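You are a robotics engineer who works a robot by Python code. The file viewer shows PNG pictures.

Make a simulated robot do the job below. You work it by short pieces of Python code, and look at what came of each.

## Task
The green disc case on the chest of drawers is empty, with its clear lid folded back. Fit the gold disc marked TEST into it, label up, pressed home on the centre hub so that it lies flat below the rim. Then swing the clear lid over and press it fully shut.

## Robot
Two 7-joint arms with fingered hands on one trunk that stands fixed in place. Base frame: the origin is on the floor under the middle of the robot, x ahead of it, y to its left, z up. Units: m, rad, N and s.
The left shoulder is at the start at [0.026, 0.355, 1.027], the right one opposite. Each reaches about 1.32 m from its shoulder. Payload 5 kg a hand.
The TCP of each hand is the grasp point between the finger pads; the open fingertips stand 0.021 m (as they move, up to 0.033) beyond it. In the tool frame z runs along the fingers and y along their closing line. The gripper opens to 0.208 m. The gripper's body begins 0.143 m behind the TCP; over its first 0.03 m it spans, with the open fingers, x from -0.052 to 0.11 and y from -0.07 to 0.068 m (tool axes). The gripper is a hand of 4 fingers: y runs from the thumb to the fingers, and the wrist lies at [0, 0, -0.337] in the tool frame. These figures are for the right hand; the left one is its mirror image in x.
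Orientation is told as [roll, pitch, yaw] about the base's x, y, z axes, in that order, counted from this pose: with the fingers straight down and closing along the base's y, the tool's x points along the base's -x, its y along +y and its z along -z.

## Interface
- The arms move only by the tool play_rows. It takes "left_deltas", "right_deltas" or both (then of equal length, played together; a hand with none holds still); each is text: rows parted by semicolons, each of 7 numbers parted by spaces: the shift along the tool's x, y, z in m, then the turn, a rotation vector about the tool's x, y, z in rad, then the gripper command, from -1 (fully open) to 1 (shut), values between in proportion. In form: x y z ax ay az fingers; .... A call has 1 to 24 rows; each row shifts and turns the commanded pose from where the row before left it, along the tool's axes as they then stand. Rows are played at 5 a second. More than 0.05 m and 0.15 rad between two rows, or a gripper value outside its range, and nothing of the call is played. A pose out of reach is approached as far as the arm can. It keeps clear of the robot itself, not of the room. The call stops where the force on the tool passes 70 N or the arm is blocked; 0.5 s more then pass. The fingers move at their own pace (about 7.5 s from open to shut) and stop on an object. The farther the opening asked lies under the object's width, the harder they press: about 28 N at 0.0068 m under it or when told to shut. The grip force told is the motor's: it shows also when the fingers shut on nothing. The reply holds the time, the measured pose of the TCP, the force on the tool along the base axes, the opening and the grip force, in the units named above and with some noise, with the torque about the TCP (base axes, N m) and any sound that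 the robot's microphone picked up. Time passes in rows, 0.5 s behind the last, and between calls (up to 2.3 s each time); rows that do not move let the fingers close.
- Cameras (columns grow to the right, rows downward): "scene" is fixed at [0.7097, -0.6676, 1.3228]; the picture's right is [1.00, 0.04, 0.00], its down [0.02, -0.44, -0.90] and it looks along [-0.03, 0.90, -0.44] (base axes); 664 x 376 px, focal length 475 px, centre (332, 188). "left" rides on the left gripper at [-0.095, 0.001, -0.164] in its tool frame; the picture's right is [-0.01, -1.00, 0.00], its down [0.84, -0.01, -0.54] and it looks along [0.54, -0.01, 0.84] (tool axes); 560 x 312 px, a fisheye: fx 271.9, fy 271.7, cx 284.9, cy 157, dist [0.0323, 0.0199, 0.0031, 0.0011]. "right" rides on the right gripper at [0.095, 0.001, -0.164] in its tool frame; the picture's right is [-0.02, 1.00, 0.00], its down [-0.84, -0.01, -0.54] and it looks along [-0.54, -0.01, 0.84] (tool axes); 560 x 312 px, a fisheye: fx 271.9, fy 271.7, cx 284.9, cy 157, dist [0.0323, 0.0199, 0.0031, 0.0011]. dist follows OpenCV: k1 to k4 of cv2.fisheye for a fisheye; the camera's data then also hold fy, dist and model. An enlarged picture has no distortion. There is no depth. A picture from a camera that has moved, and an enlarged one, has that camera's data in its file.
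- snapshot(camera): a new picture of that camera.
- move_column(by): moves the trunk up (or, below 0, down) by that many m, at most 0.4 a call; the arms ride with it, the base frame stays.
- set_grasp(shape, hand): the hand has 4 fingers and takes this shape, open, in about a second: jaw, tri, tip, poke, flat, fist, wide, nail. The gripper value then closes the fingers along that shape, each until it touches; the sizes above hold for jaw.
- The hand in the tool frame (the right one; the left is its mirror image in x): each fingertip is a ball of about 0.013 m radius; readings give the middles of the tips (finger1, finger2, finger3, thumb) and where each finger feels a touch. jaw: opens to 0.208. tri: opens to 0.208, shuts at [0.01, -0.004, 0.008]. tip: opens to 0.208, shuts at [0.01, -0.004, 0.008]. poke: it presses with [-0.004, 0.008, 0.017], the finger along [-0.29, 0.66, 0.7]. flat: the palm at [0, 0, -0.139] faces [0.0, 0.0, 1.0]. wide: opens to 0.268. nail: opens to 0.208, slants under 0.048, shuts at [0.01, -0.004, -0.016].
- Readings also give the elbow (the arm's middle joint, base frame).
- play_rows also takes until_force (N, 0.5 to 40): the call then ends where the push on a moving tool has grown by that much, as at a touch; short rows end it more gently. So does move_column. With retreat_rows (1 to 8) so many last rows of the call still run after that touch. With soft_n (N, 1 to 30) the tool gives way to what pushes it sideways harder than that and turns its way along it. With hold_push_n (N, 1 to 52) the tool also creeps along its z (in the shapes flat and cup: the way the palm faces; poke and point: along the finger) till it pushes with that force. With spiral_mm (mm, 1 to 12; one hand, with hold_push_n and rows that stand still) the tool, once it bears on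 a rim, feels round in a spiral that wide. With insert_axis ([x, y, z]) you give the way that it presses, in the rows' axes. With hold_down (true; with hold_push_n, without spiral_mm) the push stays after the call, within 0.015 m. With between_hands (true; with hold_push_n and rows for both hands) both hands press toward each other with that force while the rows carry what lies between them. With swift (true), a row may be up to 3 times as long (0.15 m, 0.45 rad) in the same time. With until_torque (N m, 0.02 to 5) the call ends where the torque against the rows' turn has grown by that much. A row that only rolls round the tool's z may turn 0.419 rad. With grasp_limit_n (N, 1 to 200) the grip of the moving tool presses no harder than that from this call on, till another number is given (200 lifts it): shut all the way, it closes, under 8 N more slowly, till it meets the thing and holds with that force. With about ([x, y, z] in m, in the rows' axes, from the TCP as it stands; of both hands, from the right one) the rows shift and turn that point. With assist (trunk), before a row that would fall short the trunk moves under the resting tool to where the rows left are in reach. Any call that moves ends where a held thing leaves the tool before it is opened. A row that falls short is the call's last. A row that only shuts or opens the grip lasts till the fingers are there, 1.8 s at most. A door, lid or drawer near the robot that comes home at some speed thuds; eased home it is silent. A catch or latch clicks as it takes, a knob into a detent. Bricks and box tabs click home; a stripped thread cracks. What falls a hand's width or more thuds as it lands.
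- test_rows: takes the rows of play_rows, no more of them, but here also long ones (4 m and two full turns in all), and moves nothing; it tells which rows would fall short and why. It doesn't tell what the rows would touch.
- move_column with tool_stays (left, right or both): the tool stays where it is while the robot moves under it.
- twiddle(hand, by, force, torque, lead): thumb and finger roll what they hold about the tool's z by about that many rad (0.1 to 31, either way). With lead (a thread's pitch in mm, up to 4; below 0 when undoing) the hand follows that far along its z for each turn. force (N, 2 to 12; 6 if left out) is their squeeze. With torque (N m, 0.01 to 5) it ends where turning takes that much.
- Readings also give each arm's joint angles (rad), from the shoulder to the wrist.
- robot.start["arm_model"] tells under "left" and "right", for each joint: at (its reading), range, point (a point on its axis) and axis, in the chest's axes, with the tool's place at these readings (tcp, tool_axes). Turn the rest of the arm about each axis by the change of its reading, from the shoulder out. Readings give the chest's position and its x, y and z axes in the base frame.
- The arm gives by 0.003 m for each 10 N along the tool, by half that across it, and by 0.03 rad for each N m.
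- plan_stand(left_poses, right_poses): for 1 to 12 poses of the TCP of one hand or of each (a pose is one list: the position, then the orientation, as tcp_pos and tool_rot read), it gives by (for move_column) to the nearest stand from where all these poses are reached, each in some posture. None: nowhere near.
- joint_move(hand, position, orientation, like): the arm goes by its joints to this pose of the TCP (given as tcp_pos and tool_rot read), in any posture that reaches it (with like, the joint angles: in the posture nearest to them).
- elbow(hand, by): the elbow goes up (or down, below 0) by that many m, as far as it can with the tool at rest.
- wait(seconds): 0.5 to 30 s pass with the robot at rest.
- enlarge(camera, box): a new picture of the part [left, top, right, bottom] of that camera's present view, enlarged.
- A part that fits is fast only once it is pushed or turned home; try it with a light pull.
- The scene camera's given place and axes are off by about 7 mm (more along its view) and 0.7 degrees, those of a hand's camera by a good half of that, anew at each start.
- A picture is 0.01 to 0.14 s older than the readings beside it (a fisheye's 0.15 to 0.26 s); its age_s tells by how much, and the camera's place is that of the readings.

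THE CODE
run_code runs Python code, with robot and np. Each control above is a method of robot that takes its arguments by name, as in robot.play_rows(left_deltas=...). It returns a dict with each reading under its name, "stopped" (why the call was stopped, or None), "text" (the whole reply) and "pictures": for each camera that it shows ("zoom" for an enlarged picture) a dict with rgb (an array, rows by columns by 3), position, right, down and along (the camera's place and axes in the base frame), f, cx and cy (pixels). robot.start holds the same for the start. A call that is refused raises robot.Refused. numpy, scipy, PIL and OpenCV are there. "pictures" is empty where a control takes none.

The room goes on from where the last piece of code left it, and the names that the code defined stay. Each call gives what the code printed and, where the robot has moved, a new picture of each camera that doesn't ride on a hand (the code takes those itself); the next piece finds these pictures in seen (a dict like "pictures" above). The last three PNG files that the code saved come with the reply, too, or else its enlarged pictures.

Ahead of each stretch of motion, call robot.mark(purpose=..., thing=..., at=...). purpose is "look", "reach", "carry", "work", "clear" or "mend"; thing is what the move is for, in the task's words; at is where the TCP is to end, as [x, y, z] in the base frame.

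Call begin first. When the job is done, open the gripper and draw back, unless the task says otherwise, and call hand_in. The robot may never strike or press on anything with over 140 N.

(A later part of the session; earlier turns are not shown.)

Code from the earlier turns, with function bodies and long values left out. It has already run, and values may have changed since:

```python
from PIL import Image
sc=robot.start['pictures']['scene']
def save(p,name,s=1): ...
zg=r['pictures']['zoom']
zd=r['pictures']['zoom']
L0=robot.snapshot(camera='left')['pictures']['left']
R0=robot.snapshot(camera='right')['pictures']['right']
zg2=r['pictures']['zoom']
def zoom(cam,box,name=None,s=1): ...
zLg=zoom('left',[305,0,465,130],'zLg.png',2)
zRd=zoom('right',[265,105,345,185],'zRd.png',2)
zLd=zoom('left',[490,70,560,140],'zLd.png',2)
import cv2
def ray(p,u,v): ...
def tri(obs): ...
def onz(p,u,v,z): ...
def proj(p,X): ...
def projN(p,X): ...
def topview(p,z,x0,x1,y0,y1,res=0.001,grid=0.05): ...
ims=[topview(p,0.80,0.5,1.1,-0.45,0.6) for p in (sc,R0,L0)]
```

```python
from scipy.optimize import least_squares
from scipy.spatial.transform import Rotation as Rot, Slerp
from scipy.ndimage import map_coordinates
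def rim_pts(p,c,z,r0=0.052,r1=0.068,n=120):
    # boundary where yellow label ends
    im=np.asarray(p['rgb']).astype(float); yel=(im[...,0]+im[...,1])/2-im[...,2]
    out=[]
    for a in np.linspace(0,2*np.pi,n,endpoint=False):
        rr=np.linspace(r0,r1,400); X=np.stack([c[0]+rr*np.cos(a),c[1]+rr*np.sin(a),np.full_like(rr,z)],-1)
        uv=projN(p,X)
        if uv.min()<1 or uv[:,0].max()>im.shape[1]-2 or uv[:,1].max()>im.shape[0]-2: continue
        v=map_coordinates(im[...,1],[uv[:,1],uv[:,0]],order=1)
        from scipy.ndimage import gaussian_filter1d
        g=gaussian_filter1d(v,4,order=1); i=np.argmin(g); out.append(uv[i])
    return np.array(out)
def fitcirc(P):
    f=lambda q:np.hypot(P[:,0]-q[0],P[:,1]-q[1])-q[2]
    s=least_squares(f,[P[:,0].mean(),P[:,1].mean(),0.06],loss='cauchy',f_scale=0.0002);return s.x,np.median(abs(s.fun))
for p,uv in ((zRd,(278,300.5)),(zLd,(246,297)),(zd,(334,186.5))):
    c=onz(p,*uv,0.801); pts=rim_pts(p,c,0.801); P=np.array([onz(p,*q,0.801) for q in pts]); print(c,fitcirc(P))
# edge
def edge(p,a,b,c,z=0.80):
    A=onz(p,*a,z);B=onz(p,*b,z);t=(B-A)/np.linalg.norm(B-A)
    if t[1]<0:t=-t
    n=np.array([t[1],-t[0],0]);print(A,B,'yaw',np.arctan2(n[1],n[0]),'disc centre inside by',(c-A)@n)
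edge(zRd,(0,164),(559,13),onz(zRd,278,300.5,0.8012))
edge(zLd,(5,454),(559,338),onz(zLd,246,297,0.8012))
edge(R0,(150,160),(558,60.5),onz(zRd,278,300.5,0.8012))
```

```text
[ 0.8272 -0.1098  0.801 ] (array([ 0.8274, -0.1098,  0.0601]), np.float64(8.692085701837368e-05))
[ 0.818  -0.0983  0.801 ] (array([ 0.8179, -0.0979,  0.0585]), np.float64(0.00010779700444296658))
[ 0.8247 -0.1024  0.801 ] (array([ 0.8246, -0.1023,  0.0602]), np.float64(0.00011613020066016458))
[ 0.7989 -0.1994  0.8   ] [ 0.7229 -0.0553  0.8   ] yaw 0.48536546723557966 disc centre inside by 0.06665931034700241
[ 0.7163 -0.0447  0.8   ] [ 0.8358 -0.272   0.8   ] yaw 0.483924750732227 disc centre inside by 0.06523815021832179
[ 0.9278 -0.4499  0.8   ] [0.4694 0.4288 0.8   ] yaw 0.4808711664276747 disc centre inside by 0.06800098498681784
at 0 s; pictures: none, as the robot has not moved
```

```python
R00=np.diag([-1.,1,-1])
def Rm(rpy): return Rot.from_euler('xyz',rpy).as_matrix()@R00
def rpy(R): return Rot.from_matrix(R@R00.T).as_euler('xyz')
YE=0.483; nE=np.array([np.cos(YE),np.sin(YE),0]); tE=np.array([-np.sin(YE),np.cos(YE),0]); Z=np.array([0,0,1.])
robot.mark(purpose='reach',thing='gold disc marked TEST',at=[0.853,-0.094,0.822])
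r=robot.set_grasp(shape='tip',hand='right'); print(r['text'])
s=robot.snapshot(camera='right'); print(s['text']); save(s['pictures']['right'],'r.png',2)
```

```text
t: 0.9
left_tcp_pos: [0.7501, 0.4449, 1.0924]
left_tool_rot: [0.0, 0.0, 0.212]
left_force: [0.5, -0.1, 0.1]
left_moment: [-0.01, -0.04, 0.04]
left_opening: 0.2078
left_gripper_force: 0.0
left_shape: jaw
left_fingertips: [[-0.0289, 0.1171, 0.0072], [0.0294, 0.1169, 0.0081], [0.0288, -0.117, 0.0078], [-0.0289, -0.1171, 0.0082]]
left_joint angles: [2.089, 0.714, -1.545, 1.269, -1.299, 2.011, -0.738]
left_elbow: [0.3865, 0.6624, 1.223]
right_tcp_pos: [0.6491, -0.1863, 1.1205]
right_tool_rot: [0.003, -0.001, 0.214]
right_force: [-0.3, -0.3, -0.1]
right_moment: [-0.01, 0.0, 0.02]
right_opening: 0.2079
right_gripper_force: 0.0
right_shape: tip
right_fingertips: [[0.0291, 0.1159, 0.009], [-0.0293, 0.1157, 0.0087], [-0.0294, -0.1158, 0.0088], [0.0284, -0.1174, 0.0084]]
right_joint angles: [2.075, 0.473, -1.381, 1.473, -1.148, 1.997, 2.494]
right_elbow: [0.4395, -0.5555, 1.2494]
trunk travel left (down, up): [-0.405, 0.216]
chest position: [0.0072, -0.0001, 1.026]
chest axes: [[0.9997, 0.0, -0.0245], [0.0, 1.0, 0.0], [0.0245, 0.0, 0.9997]]
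taken
at 1 s; pictures: scene, r.png
```

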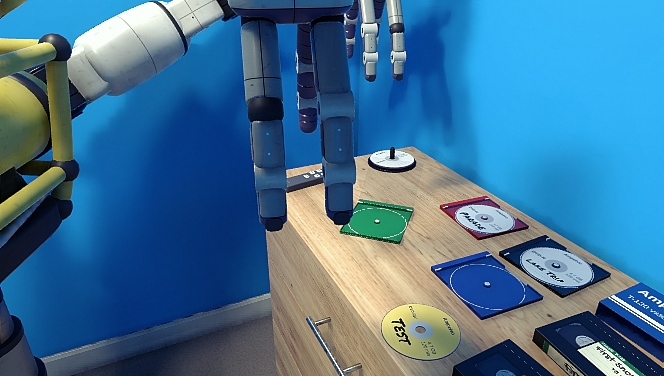

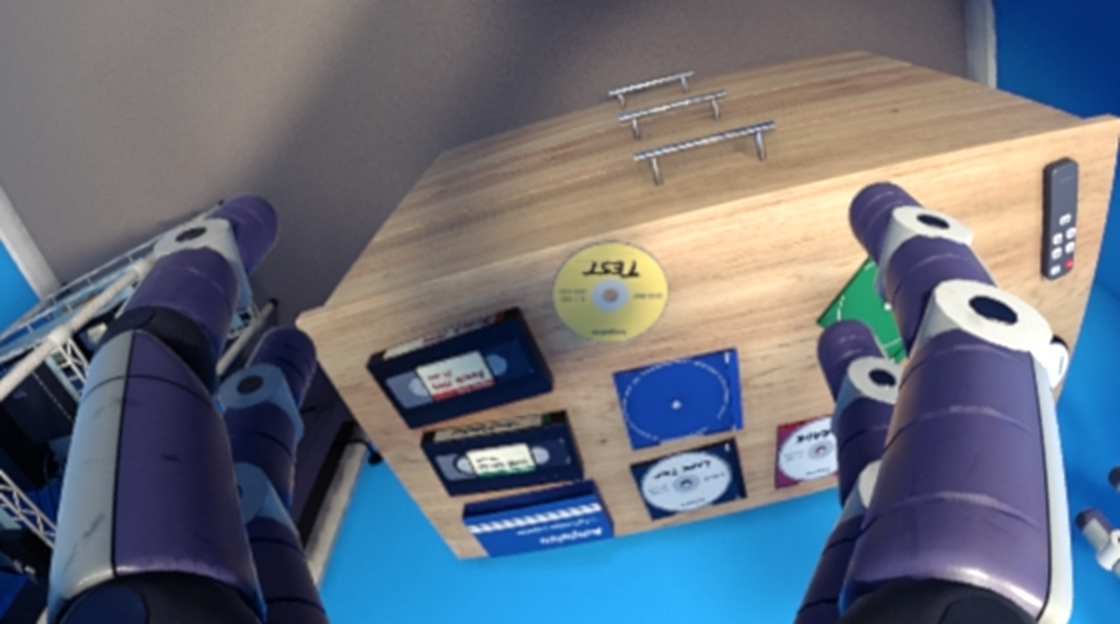

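```python
last=r
def pose(r=None,h='right'):
    r=r or last; return np.array(r[h+'_tcp_pos']),Rm(r[h+'_tool_rot'])
def gv(op): return float(np.clip(1-2*op/0.208,-1,1))
cmd={'right':[*pose(r,'right'),-1.0],'left':[*pose(r,'left'),-1.0]}
def seg(a,b,n=None,ds=0.03,da=0.1,ease=False):
    p0,R0_,g0=a;p1,R1,g1=b
    rv=Rot.from_matrix(R0_.T@R1).as_rotvec()
    if n is None: n=max(1,int(np.ceil(max(np.linalg.norm(p1-p0)/ds,np.linalg.norm(rv)/da))))
    out=[]
    for i in range(1,n+1):
        s=i/n; e=(0.5*s+0.5*(3*s*s-2*s**3)) if ease else s
        out.append([p0+(p1-p0)*e,R0_@Rot.from_rotvec(rv*e).as_matrix(),g0+(g1-g0)*s])
    return out
def rows(start,W):
    p,R=start[0],start[1];o=[]
    for q,Q,g in W:
        d=R.T@(q-p);a=Rot.from_matrix(R.T@Q).as_rotvec();o.append(' '.join('%.5f'%v for v in [*d,*a,g]));p,R=q,Q
    return '; '.join(o)
def show(r,h='right'):
    print('\n'.join(l for l in r['text'].split('\n') if not l.startswith(('left' if h=='right' else 'right','chest','trunk'))))
def play(W,h='right',test=False,**k):
    global last
    txt=rows(cmd[h],W)
    if test: return robot.test_rows(**{h+'_deltas':txt})['text']
    r=robot.play_rows(**{h+'_deltas':txt},**k);last=r
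    cmd[h]=[W[-1][0].copy(),W[-1][1].copy(),W[-1][2]]
    p,R=pose(r,h);show(r,h);print('stopped',r['stopped'],'err',p-cmd[h][0],Rot.from_matrix(R@cmd[h][1].T).as_rotvec())
    return r
def tips(r=None,h='right'):
    r=r or last;p,R=pose(r,h);return p+np.array(r[h+'_fingertips'])@R.T
disc=np.array([0.826,-0.107,0.801])
Rd=Rm([0,-0.15,YE])
W=seg(cmd['right'],[np.array([0.80,-0.12,0.93]),Rd,gv(0.112)],n=16,ease=True)
print(play(W,test=True))
r=play(W); r1=r
print(r['pictures'].keys())
R1=robot.snapshot(camera='right')['pictures']['right'];save(R1,'r.png',2)
```

```text
every row is in reach
right fingertips at the last pose, as now bent (base frame): [[0.722, -0.031, 0.917], [0.773, -0.004, 0.926], [0.88, -0.21, 0.926], [0.829, -0.238, 0.919]]
t: 4.6
right_tcp_pos: [0.8001, -0.1205, 0.93]
right_tool_rot: [-0.001, -0.146, 0.479]
right_force: [0.3, 0.8, -0.3]
right_moment: [-0.12, -0.05, -0.02]
right_opening: 0.1049
right_gripper_force: 0.0
right_shape: tip
right_fingertips: [[0.0287, 0.0641, 0.0084], [-0.0286, 0.0646, 0.0089], [-0.029, -0.0628, 0.0084], [0.0291, -0.0675, 0.0082]]
right_joint angles: [1.96, 0.4, -1.646, 1.407, -1.326, 1.566, 2.1]
right_elbow: [0.4784, -0.521, 1.1958]
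right joints allow a turn about the tool's z of: [0.873, -5.061]
stopped None err [ 0.0001 -0.0005  0.    ] [-0.0027  0.0031 -0.0041]
dict_keys([])
at 5 s; pictures: scene, r.png
```

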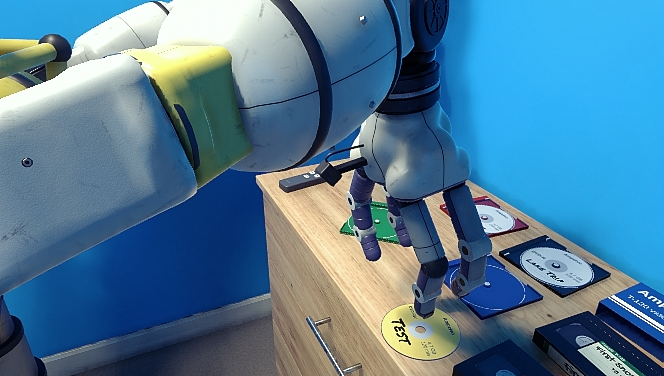

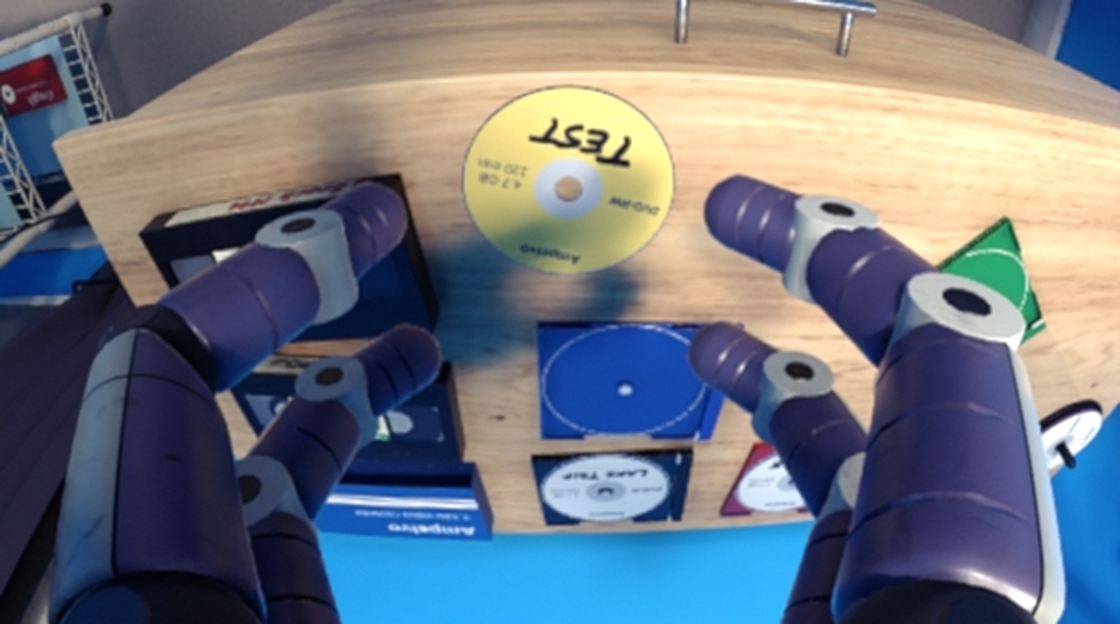

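```python
z1d=zoom('right',[222,25,347,150],'z1d.png',2)
z1f=zoom('right',[335,75,425,205],'z1f.png',2)
z1t=zoom('right',[145,75,235,205],'z1t.png',2)
for z in (0.798,0.801,0.804):
    for p,uv in ((zRd,(278,300.5)),(z1d,proj(z1d,onz(R1,284,94,0.801)))):
        c=onz(p,*uv,z); pts=rim_pts(p,c,z); P=np.array([onz(p,*q,z) for q in pts]); print(z,c,fitcirc(P))
```

```text
0.798 [ 0.8289 -0.1093  0.798 ] (array([ 0.8291, -0.1092,  0.0604]), np.float64(9.143856629519054e-05))
0.798 [ 0.8265 -0.1081  0.798 ] (array([ 0.8273, -0.1073,  0.0612]), np.float64(8.869778581795454e-05))
0.801 [ 0.8272 -0.1098  0.801 ] (array([ 0.8274, -0.1098,  0.0601]), np.float64(8.692085701837368e-05))
0.801 [ 0.8251 -0.1088  0.801 ] (array([ 0.8258, -0.108 ,  0.0606]), np.float64(8.024195853882643e-05))
0.804 [ 0.8255 -0.1104  0.804 ] (array([ 0.8257, -0.1104,  0.0597]), np.float64(9.060975814276576e-05))
0.804 [ 0.8237 -0.1095  0.804 ] (array([ 0.8244, -0.1087,  0.0599]), np.float64(8.573393915601787e-05))
at 5 s; pictures: z1d.png, z1f.png, z1t.png
```

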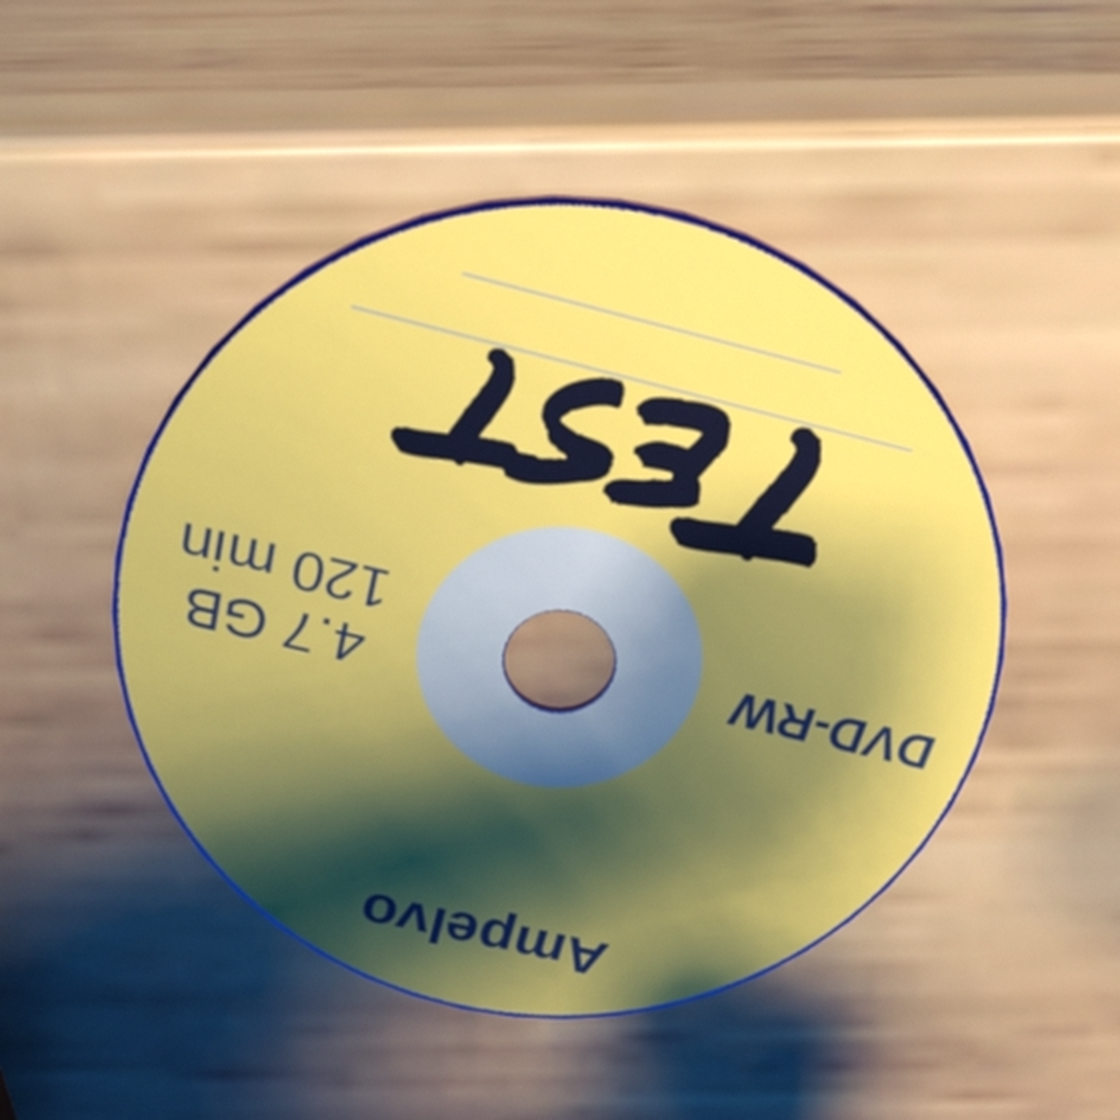

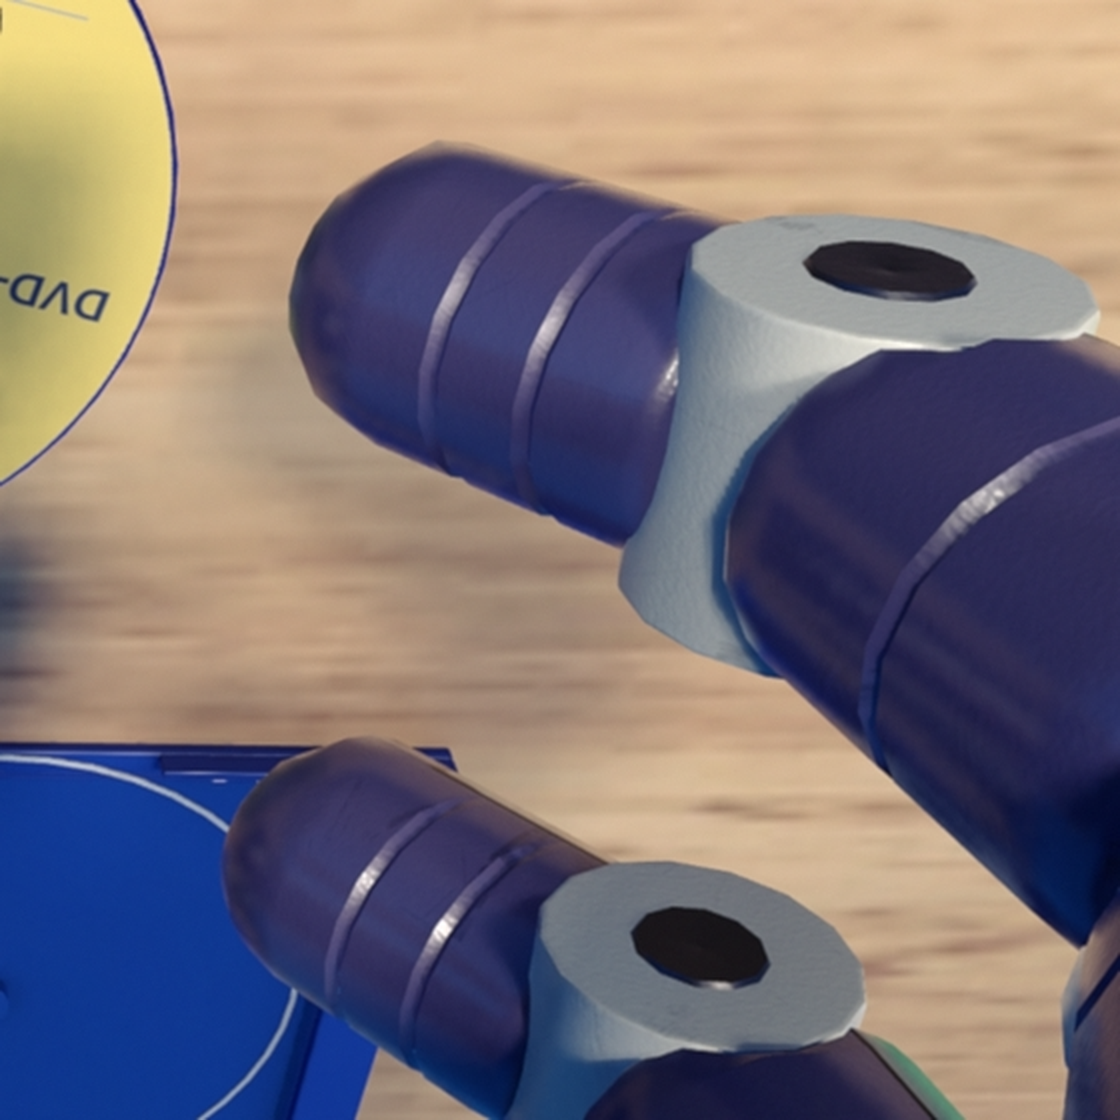

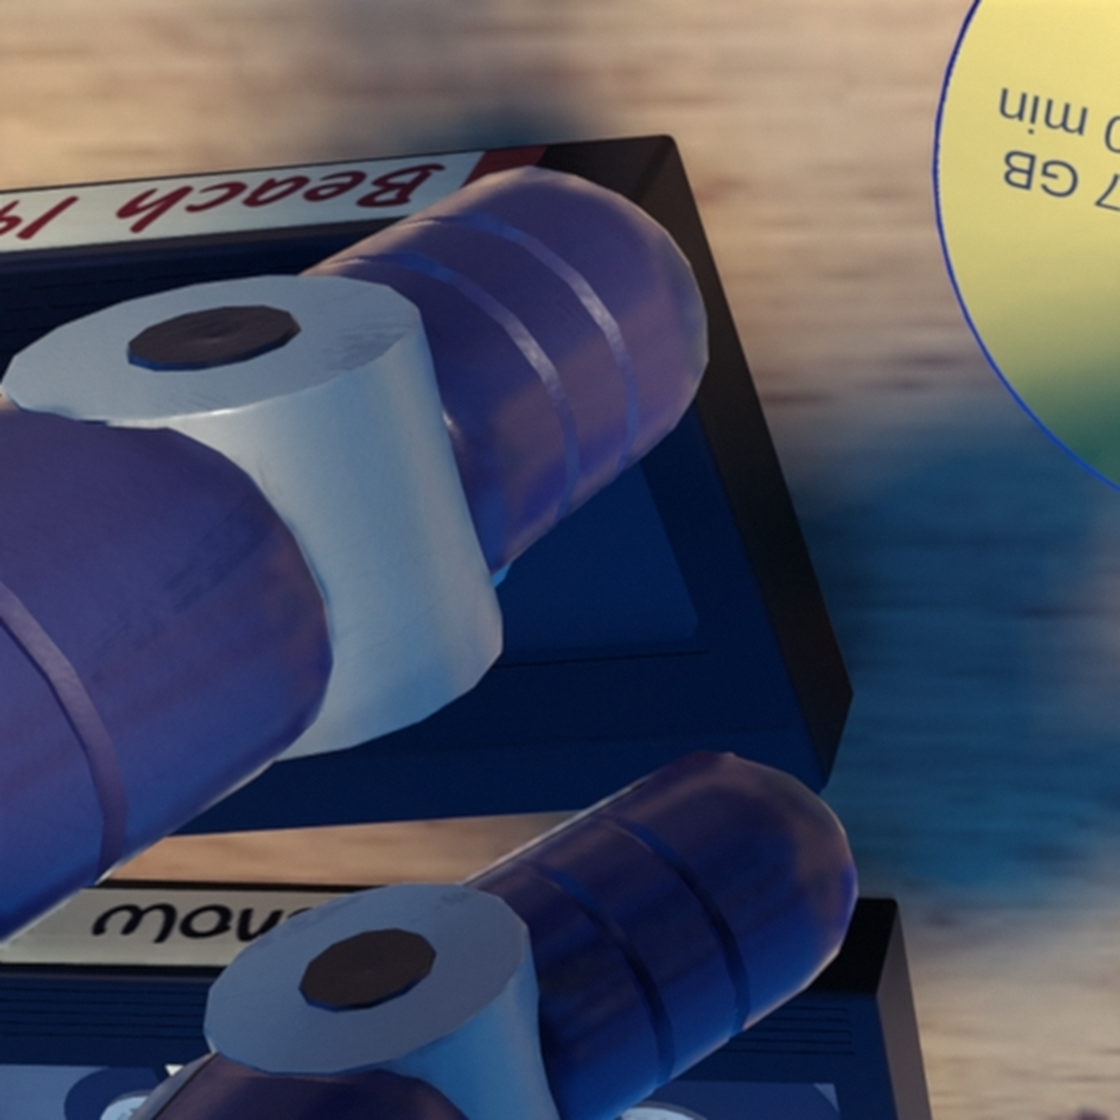

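```python
def draw_balls(p,C,rad=0.013,s=2,im=None):
    if im is None: im=np.array(Image.fromarray(np.asarray(p['rgb']).astype(np.uint8)).resize((p['rgb'].shape[1]*s,p['rgb'].shape[0]*s),Image.LANCZOS))
    for c in C:
        d=c-p['position'];D=np.linalg.norm(d);d/=D;a=np.cross(d,[0.3,0.5,0.8]);a/=np.linalg.norm(a);b=np.cross(d,a)
        th=np.linspace(0,2*np.pi,60);rr=rad/np.sqrt(1-(rad/D)**2)
        for u in projN(p,c+rr*(np.outer(np.cos(th),a)+np.outer(np.sin(th),b))): cv2.circle(im,(int(round(u[0]*s+(s-1)/2)),int(round(u[1]*s+(s-1)/2))),1,(255,0,0),-1)
    return im
T=tips(r1)
Image.fromarray(np.hstack([draw_balls(z1t,T)[:,300:1000],draw_balls(z1f,T)[:,120:820]])).save('b.png')
zs=zoom('scene',[345,220,505,325]); im=draw_balls(zs,T); Image.fromarray((255*(im/255.)**0.6).astype(np.uint8)).save('zs.png')
c=np.array([0.8244,-0.1087,0.804]); edge(z1d,(0,76),(559,69.5),c,0.8028); edge(z1d,(0,70),(559,63),c,0.8010)
```

```text
[ 0.7954 -0.1968  0.8028] [ 0.7351 -0.0802  0.8028] yaw 0.4767477148408586 disc centre inside by 0.06620870278925514
[ 0.7947 -0.1973  0.801 ] [ 0.7342 -0.0804  0.801 ] yaw 0.4775496843715804 disc centre inside by 0.06707630365104372
at 5 s; pictures: b.png, zs.png
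```

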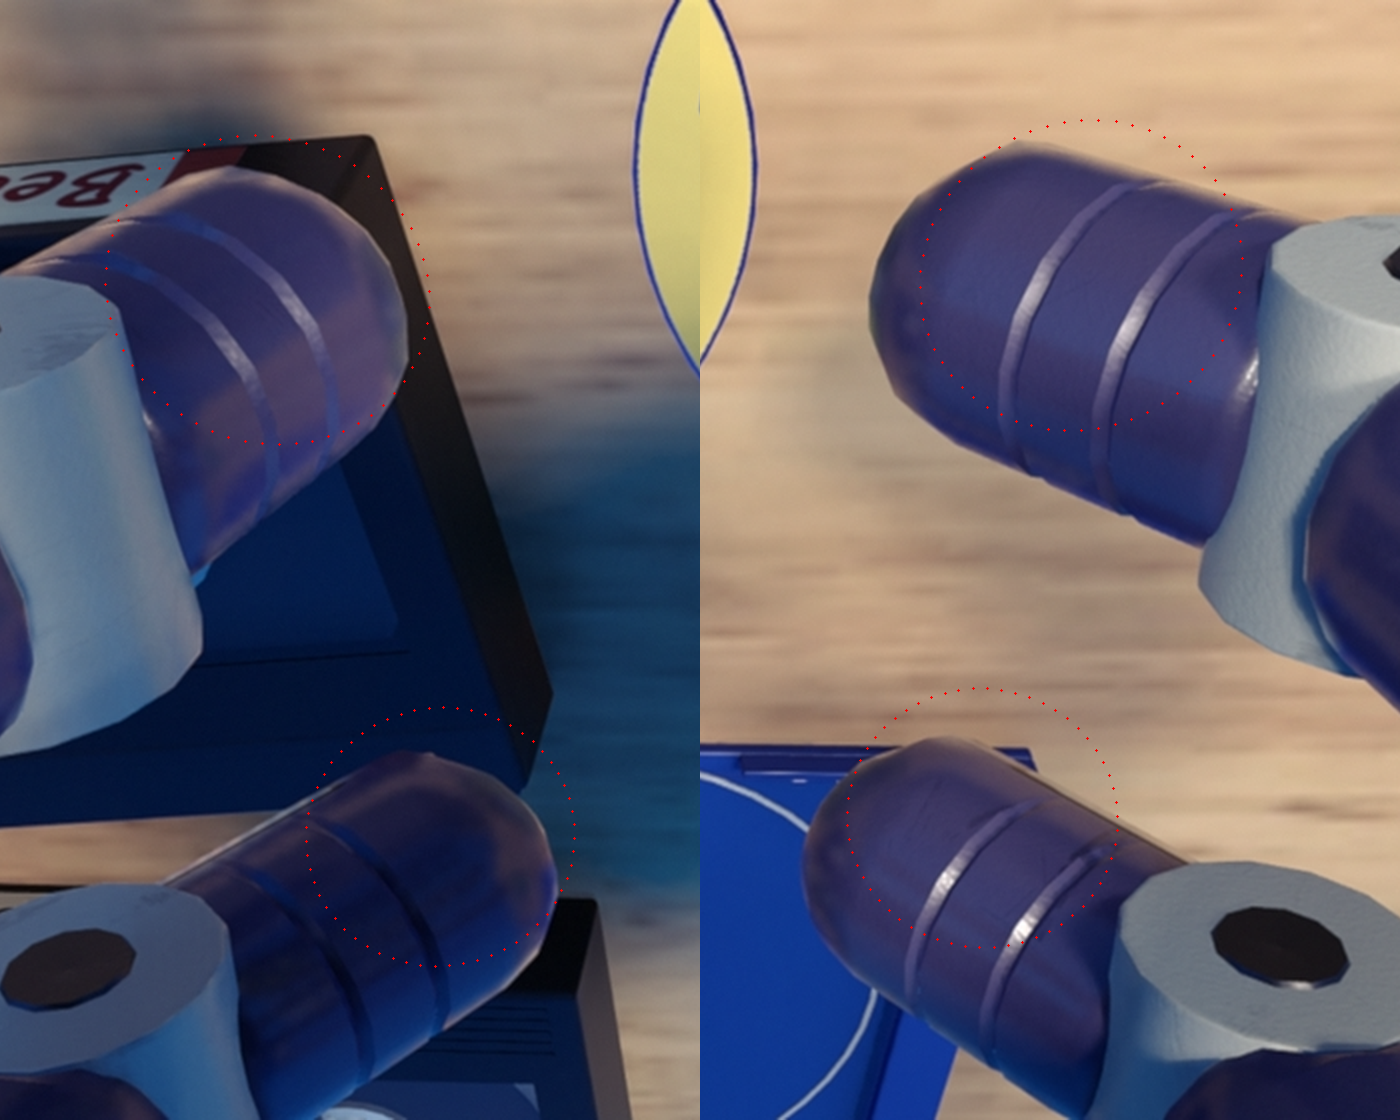

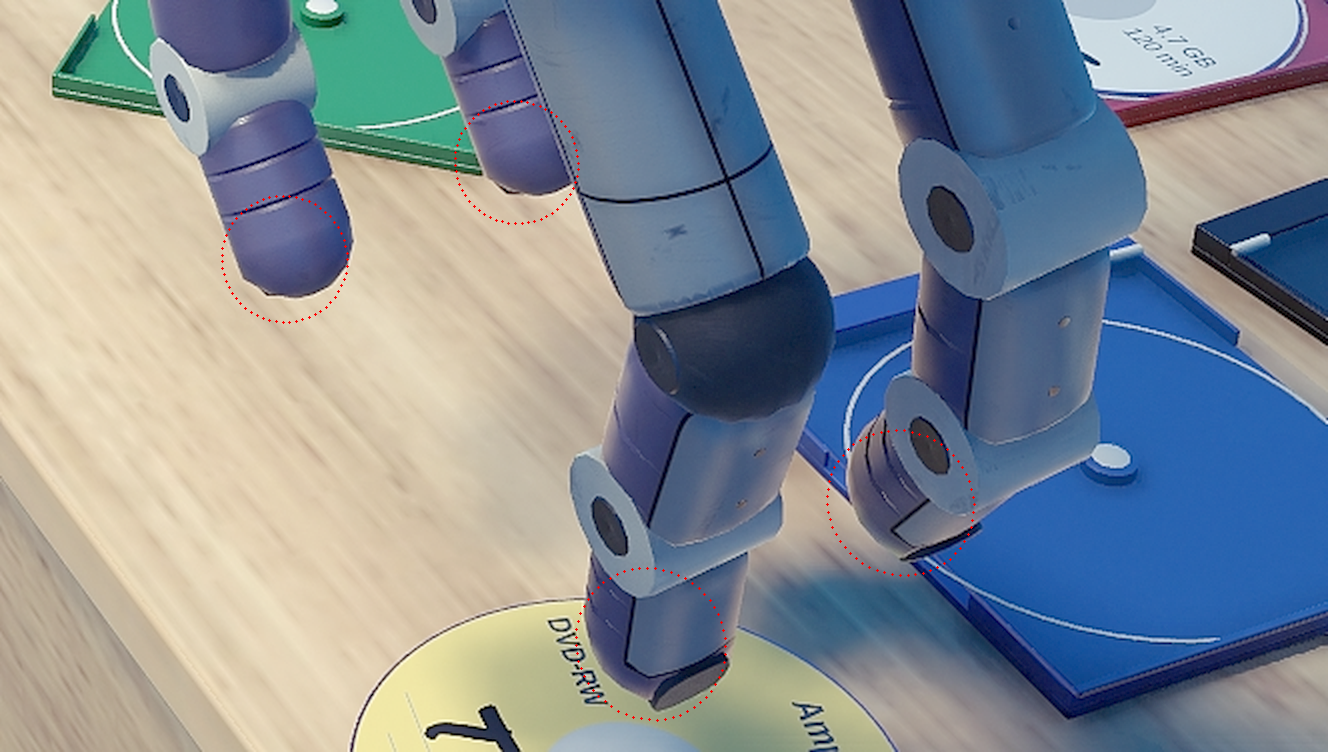

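```python
p1,Q1=pose(r1)
def on_tool_x(p,u,v,x,pp,QQ):
    o,d=ray(p,u,v);o=QQ.T@(o-pp);d=QQ.T@d;return o+d*(x-o[0])/d[0]
for nm,p,uv,x in (('f1',z1f,(445,134),0.029),('f2',z1f,(350,473),-0.029),('f3',z1t,(183.5,484.5),-0.029),('th',z1t,(107,169),0.029)):
    print(nm,[on_tool_x(p,*uv,x+w-0.003,p1,Q1) for w in (0.014,0.016)])
for nm,o in (('f1',[(z1f,445,134),(zs,88.5,48.5)]),('th',[(z1t,107,169),(zs,305,263)]),('f3',[(z1t,183.5,484.5),(zs,464.5,222.5)])):
    X,e=tri(o);print(nm,Q1.T@(X-p1),e)
zs2=zoom('scene',[405,265,485,320]); im=np.array(Image.fromarray(zs2['rgb']).resize((1328,752),Image.LANCZOS)); Image.fromarray((255*(im/255.)**0.55).astype(np.uint8)).save('zs.png')
L1=robot.snapshot(camera='left')['pictures']['left'];save(L1,'l.png',2)
print([proj(L1,t) for t in T])
```

```text
f1 [array([ 0.04  ,  0.0819, -0.0198]), array([ 0.042,  0.079, -0.025])]
f2 [array([-0.018 ,  0.0797, -0.0248]), array([-0.016 ,  0.0784, -0.0273])]
f3 [array([-0.018 , -0.0843, -0.0254]), array([-0.016 , -0.0828, -0.0279])]
th [array([ 0.04  , -0.0784, -0.0277]), array([ 0.042 , -0.0755, -0.0326])]
f1 [ 0.0443  0.0744 -0.0331] [0.0008, 0.0008]
th [ 0.0414 -0.076  -0.032 ] [0.0003, 0.0003]
f3 [-0.0182 -0.0842 -0.026 ] [0.0005, 0.0005]
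[array([539.5037, 155.9547]), array([549.0039, 133.4861]), array([589.7226, 122.016 ]), array([580.29  , 143.3234])]
at 5 s; pictures: zs.png, l.png
```

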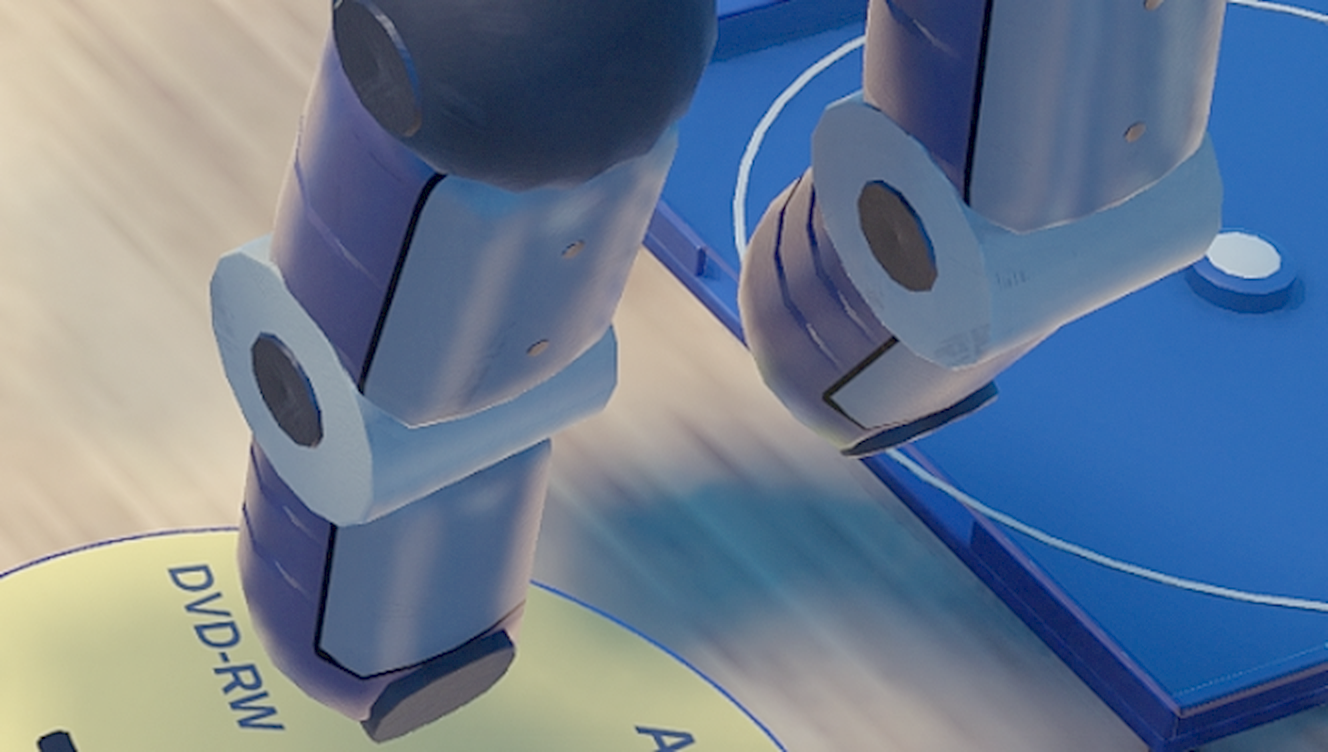

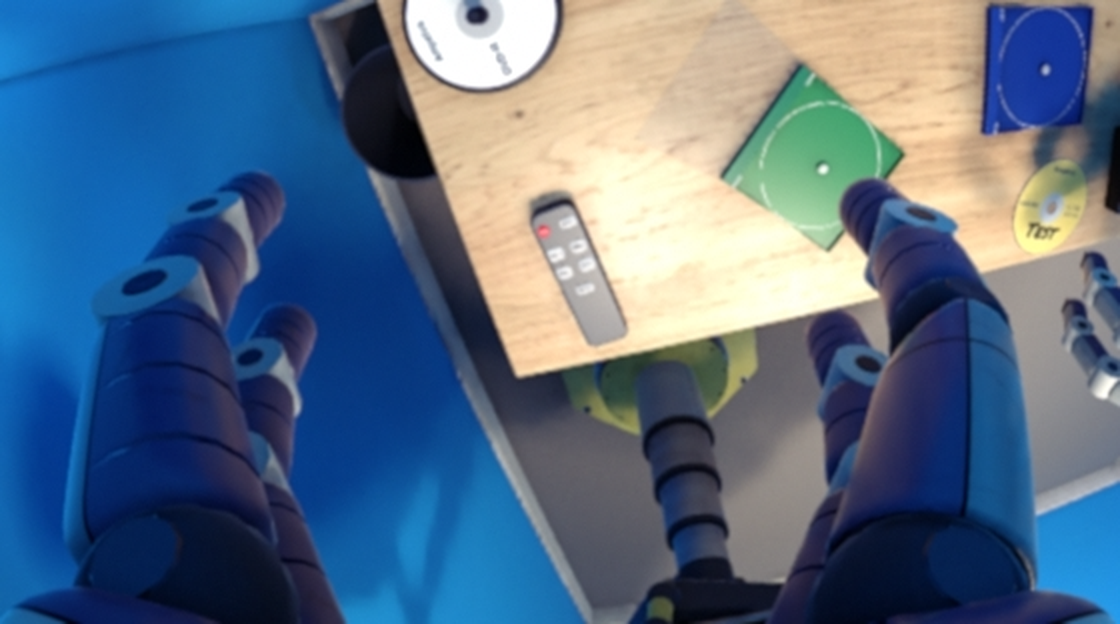

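```python
YE=0.480; nE=np.array([np.cos(YE),np.sin(YE),0]); tE=np.array([-np.sin(YE),np.cos(YE),0])
disc=np.array([0.8211,-0.1074,0.8015])
Rd=Rm([0,-0.25,YE]); mid=np.array([0.029,-0.0017,0.0083])
def tcp_for(m,R,mid=mid): return m-R@mid
m=disc+0.025*nE+Z*(0.013+0.010)
robot.mark(purpose='reach',thing='gold disc marked TEST',at=list(tcp_for(m,Rd)-0.01*Z))
W=seg(cmd['right'],[tcp_for(m,Rd),Rd,gv(0.066)],n=10,ease=True)
r=play(W); r2=r
T=tips();print(T,(T-disc)@np.array([nE,tE,Z]).T)
R2=robot.snapshot(camera='right')['pictures']['right'];save(R2,'r.png',2)
```

```text
t: 7.3
right_tcp_pos: [0.8654, -0.0842, 0.841]
right_tool_rot: [-0.002, -0.249, 0.482]
right_force: [0.0, 0.9, 0.1]
right_moment: [0.03, -0.04, 0.01]
right_opening: 0.0657
right_gripper_force: 0.1
right_shape: tip
right_fingertips: [[0.0287, 0.046, 0.008], [-0.0288, 0.0459, 0.0081], [-0.029, -0.0452, 0.008], [0.0286, -0.046, 0.0088]]
right_joint angles: [1.857, 0.347, -1.696, 1.349, -1.449, 1.374, 2.087]
right_elbow: [0.5043, -0.4952, 1.1505]
right joints allow a turn about the tool's z of: [0.873, -5.061]
stopped None err [-0.0002 -0.0019  0.0013] [-0.0022 -0.      0.0015]
[[ 0.8212 -0.0554  0.8261]
 [ 0.8707 -0.0297  0.8402]
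 [ 0.913  -0.1103  0.8405]
 [ 0.8641 -0.1368  0.8255]] [[ 0.0241  0.0461  0.0246]
 [ 0.0798  0.0461  0.0387]
 [ 0.0802 -0.045   0.039 ]
 [ 0.0245 -0.0459  0.024 ]]
at 7 s; pictures: scene, r.png
```

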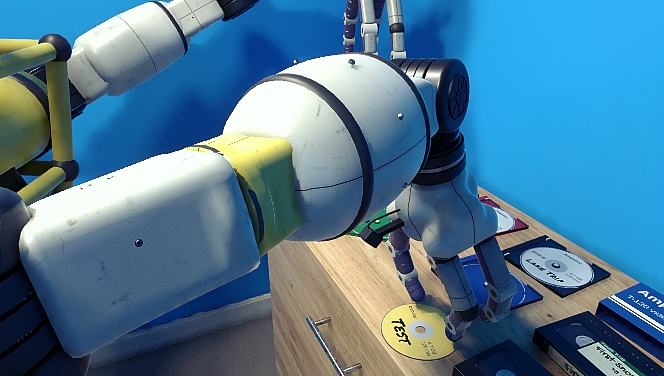

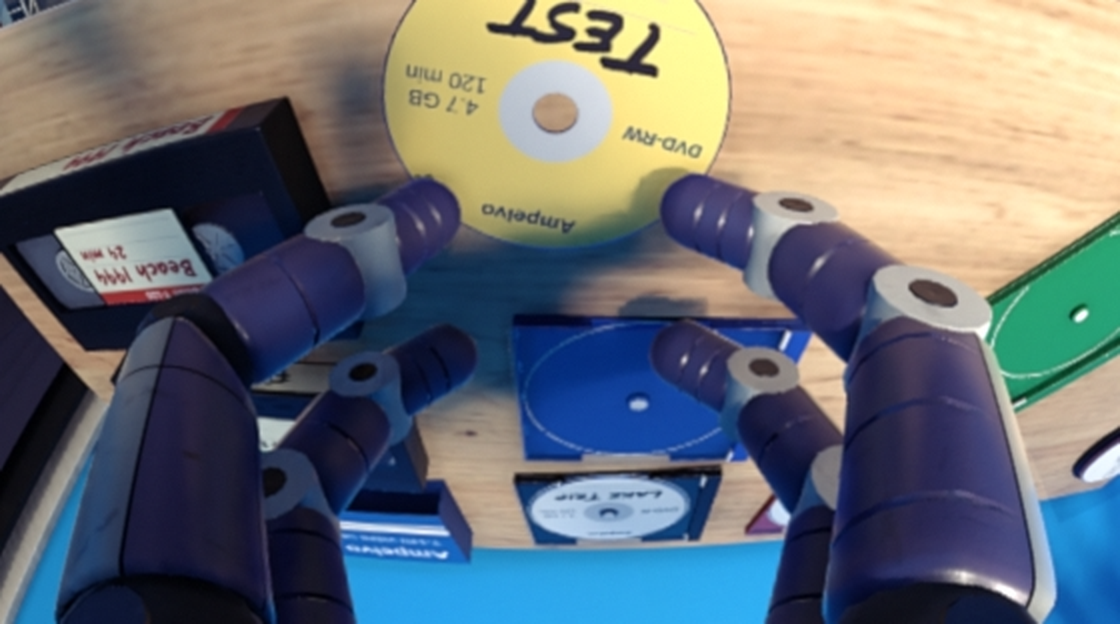

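```python
z2d=zoom('right',[185,0,372,130])
def sync(h='right',rot=False):
    p,R=pose(last,h);cmd[h][0]=p
    if rot: cmd[h][1]=R
sync()
p=cmd['right'][0];g=gv(0.056)
W=seg(cmd['right'],[p-0.006*Z+0.001*nE,Rd,g],n=3); W+=seg(W[-1],[p-0.017*Z+0.001*nE,Rd,g],n=13)
r=play(W,until_force=2.5); r3=r
T=tips();print(T,(T-disc)@np.array([nE,tE,Z]).T)
R3=robot.snapshot(camera='right')['pictures']['right'];save(R3,'r.png',2)
zs=zoom('scene',[365,280,505,370],'zs.png',2)
```

```text
t: 9.4
right_tcp_pos: [0.8657, -0.0834, 0.8324]
right_tool_rot: [-0.001, -0.251, 0.482]
right_force: [-0.1, -0.3, 0.8]
right_moment: [0.0, 0.05, 0.02]
right_opening: 0.0561
right_gripper_force: 0.2
right_shape: tip
right_fingertips: [[0.0287, 0.0407, 0.0073], [-0.0287, 0.0401, 0.0079], [-0.029, -0.0416, 0.0083], [0.0294, -0.0403, 0.0075]]
right_touch: [[0.0366, 0.039, 0.0226], -, -, -]
right_joint angles: [1.848, 0.349, -1.7, 1.351, -1.454, 1.365, 2.089]
right_elbow: [0.5075, -0.496, 1.1424]
right joints allow a turn about the tool's z of: [0.873, -5.061]
stopped in row 8 (right hand): the force on the tool changed by as much as was asked; the commanded pose now lies on the row's line, as far along as the tool got
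stopped stopped in row 8 (right hand): the force on the tool changed by as much as was asked; the commanded pose now lies on the row's line, as far along as the tool got err [-0.0006  0.0003  0.0084] [-0.0004 -0.0013  0.0018]
[[ 0.8238 -0.0594  0.8182]
 [ 0.8735 -0.0341  0.8318]
 [ 0.9117 -0.1063  0.8316]
 [ 0.8608 -0.1315  0.8179]] [[ 0.0246  0.0413  0.0167]
 [ 0.0803  0.0408  0.0303]
 [ 0.0809 -0.0409  0.0301]
 [ 0.0241 -0.0397  0.0164]]
at 9 s; pictures: scene, r.png, zs.png
```

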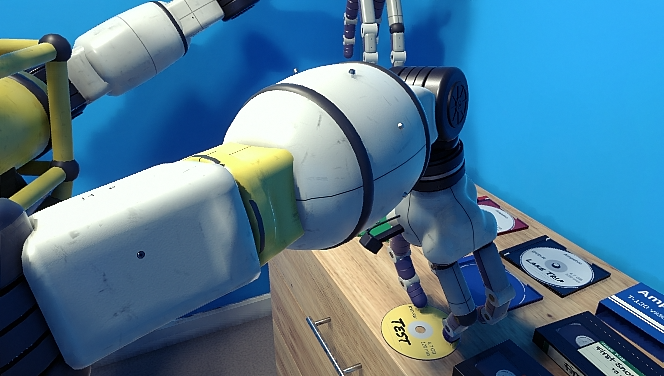

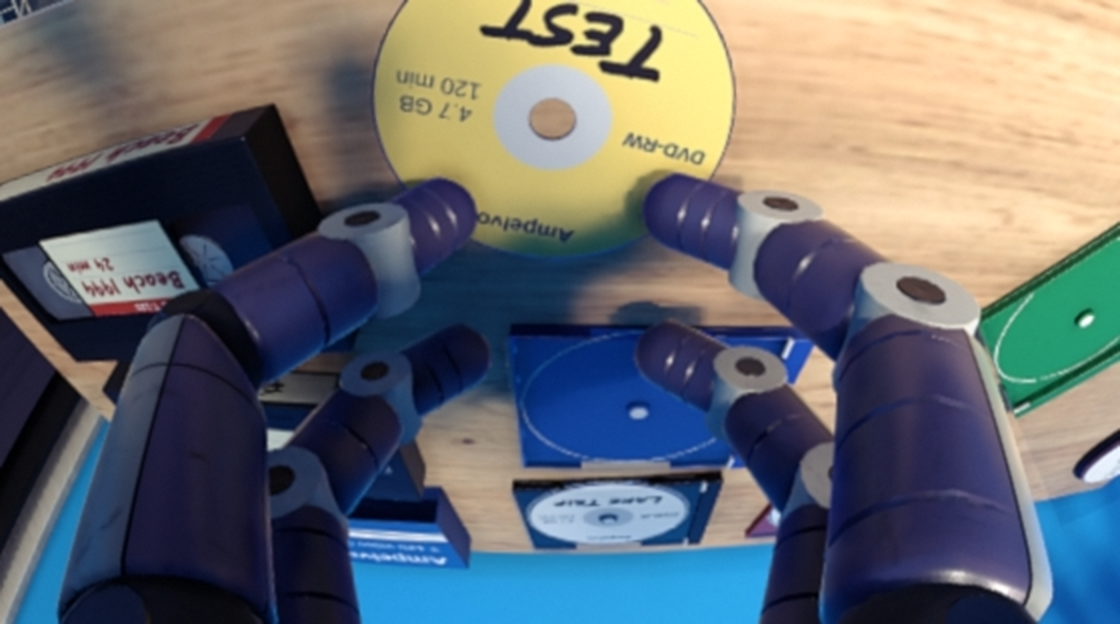

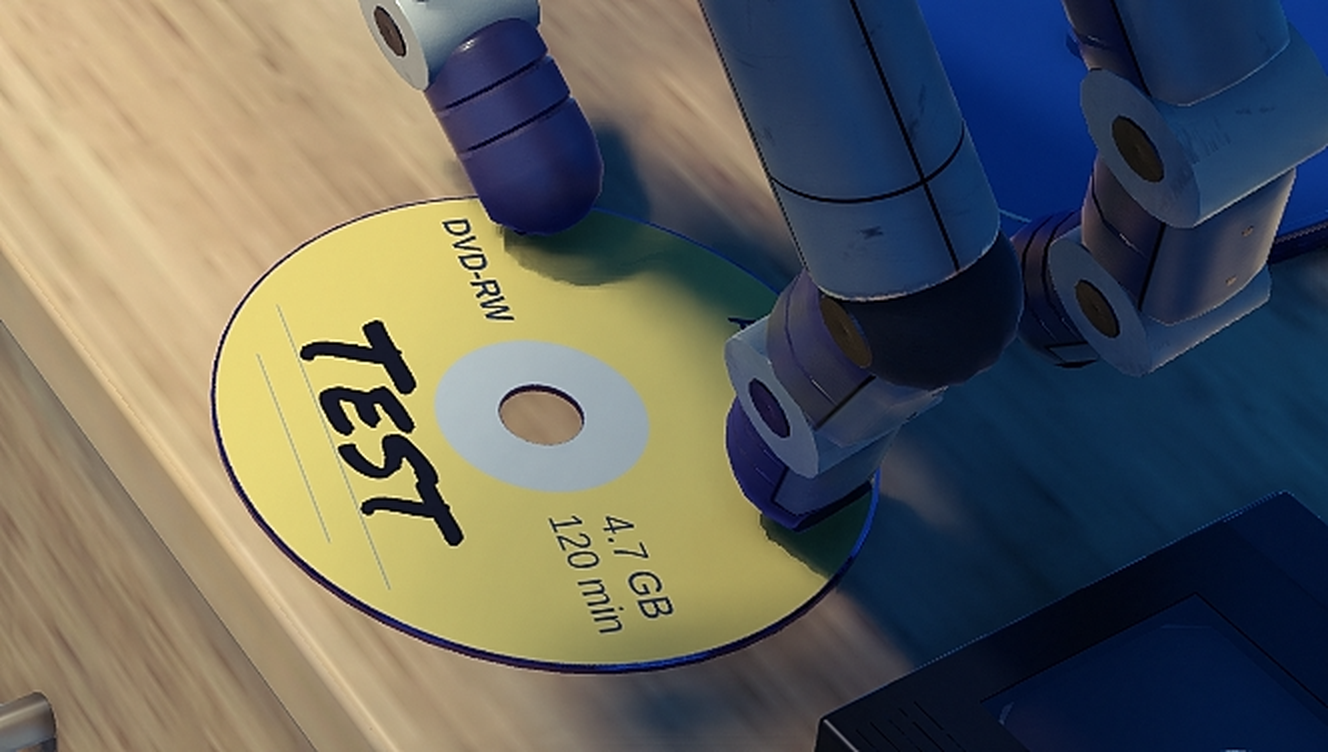

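```python
z3d=zoom('right',[180,0,375,135])
sync()
Rg=Rm([0,0,YE]); ZT=0.8002
pg=np.array([disc[0],disc[1],ZT+0.0235])
robot.mark(purpose='reach',thing='gold disc marked TEST',at=list(pg))
p=cmd['right'][0]
W=seg(cmd['right'],[p+0.005*Z,Rd,cmd['right'][2]],n=1)
W+=seg(W[-1],[pg+0.007*Z,Rg,gv(0.110)],n=11,ease=True)
r=play(W); r4=r
T=tips();print((T-disc)@np.array([nE,tE,Z]).T)
R4=robot.snapshot(camera='right')['pictures']['right'];save(R4,'r.png',2)
zs=zoom('scene',[355,280,495,375],'zs.png',2)
z4d=zoom('right',[170,45,390,225],'z.png',2)
```

```text
t: 12.3
right_tcp_pos: [0.8216, -0.1075, 0.8314]
right_tool_rot: [0.0, 0.0, 0.478]
right_force: [-0.3, 0.5, -0.6]
right_moment: [-0.02, 0.02, -0.01]
right_opening: 0.109
right_gripper_force: 0.1
right_shape: tip
right_fingertips: [[0.0292, 0.0679, 0.0078], [-0.0293, 0.0676, 0.008], [-0.0289, -0.0667, 0.0078], [0.0292, -0.0679, 0.0082]]
right_joint angles: [1.852, 0.283, -1.709, 1.225, -1.318, 1.593, 2.023]
right_elbow: [0.5082, -0.462, 1.1484]
right joints allow a turn about the tool's z of: [1.047, -4.887]
stopped None err [ 0.0005 -0.0001  0.0007] [-0.     0.    -0.002]
[[-0.0287  0.0676  0.0221]
 [ 0.0298  0.0672  0.0219]
 [ 0.0292 -0.0671  0.0221]
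 [-0.0289 -0.0682  0.0217]]
at 12 s; pictures: scene, r.png, zs.png, z.png
```

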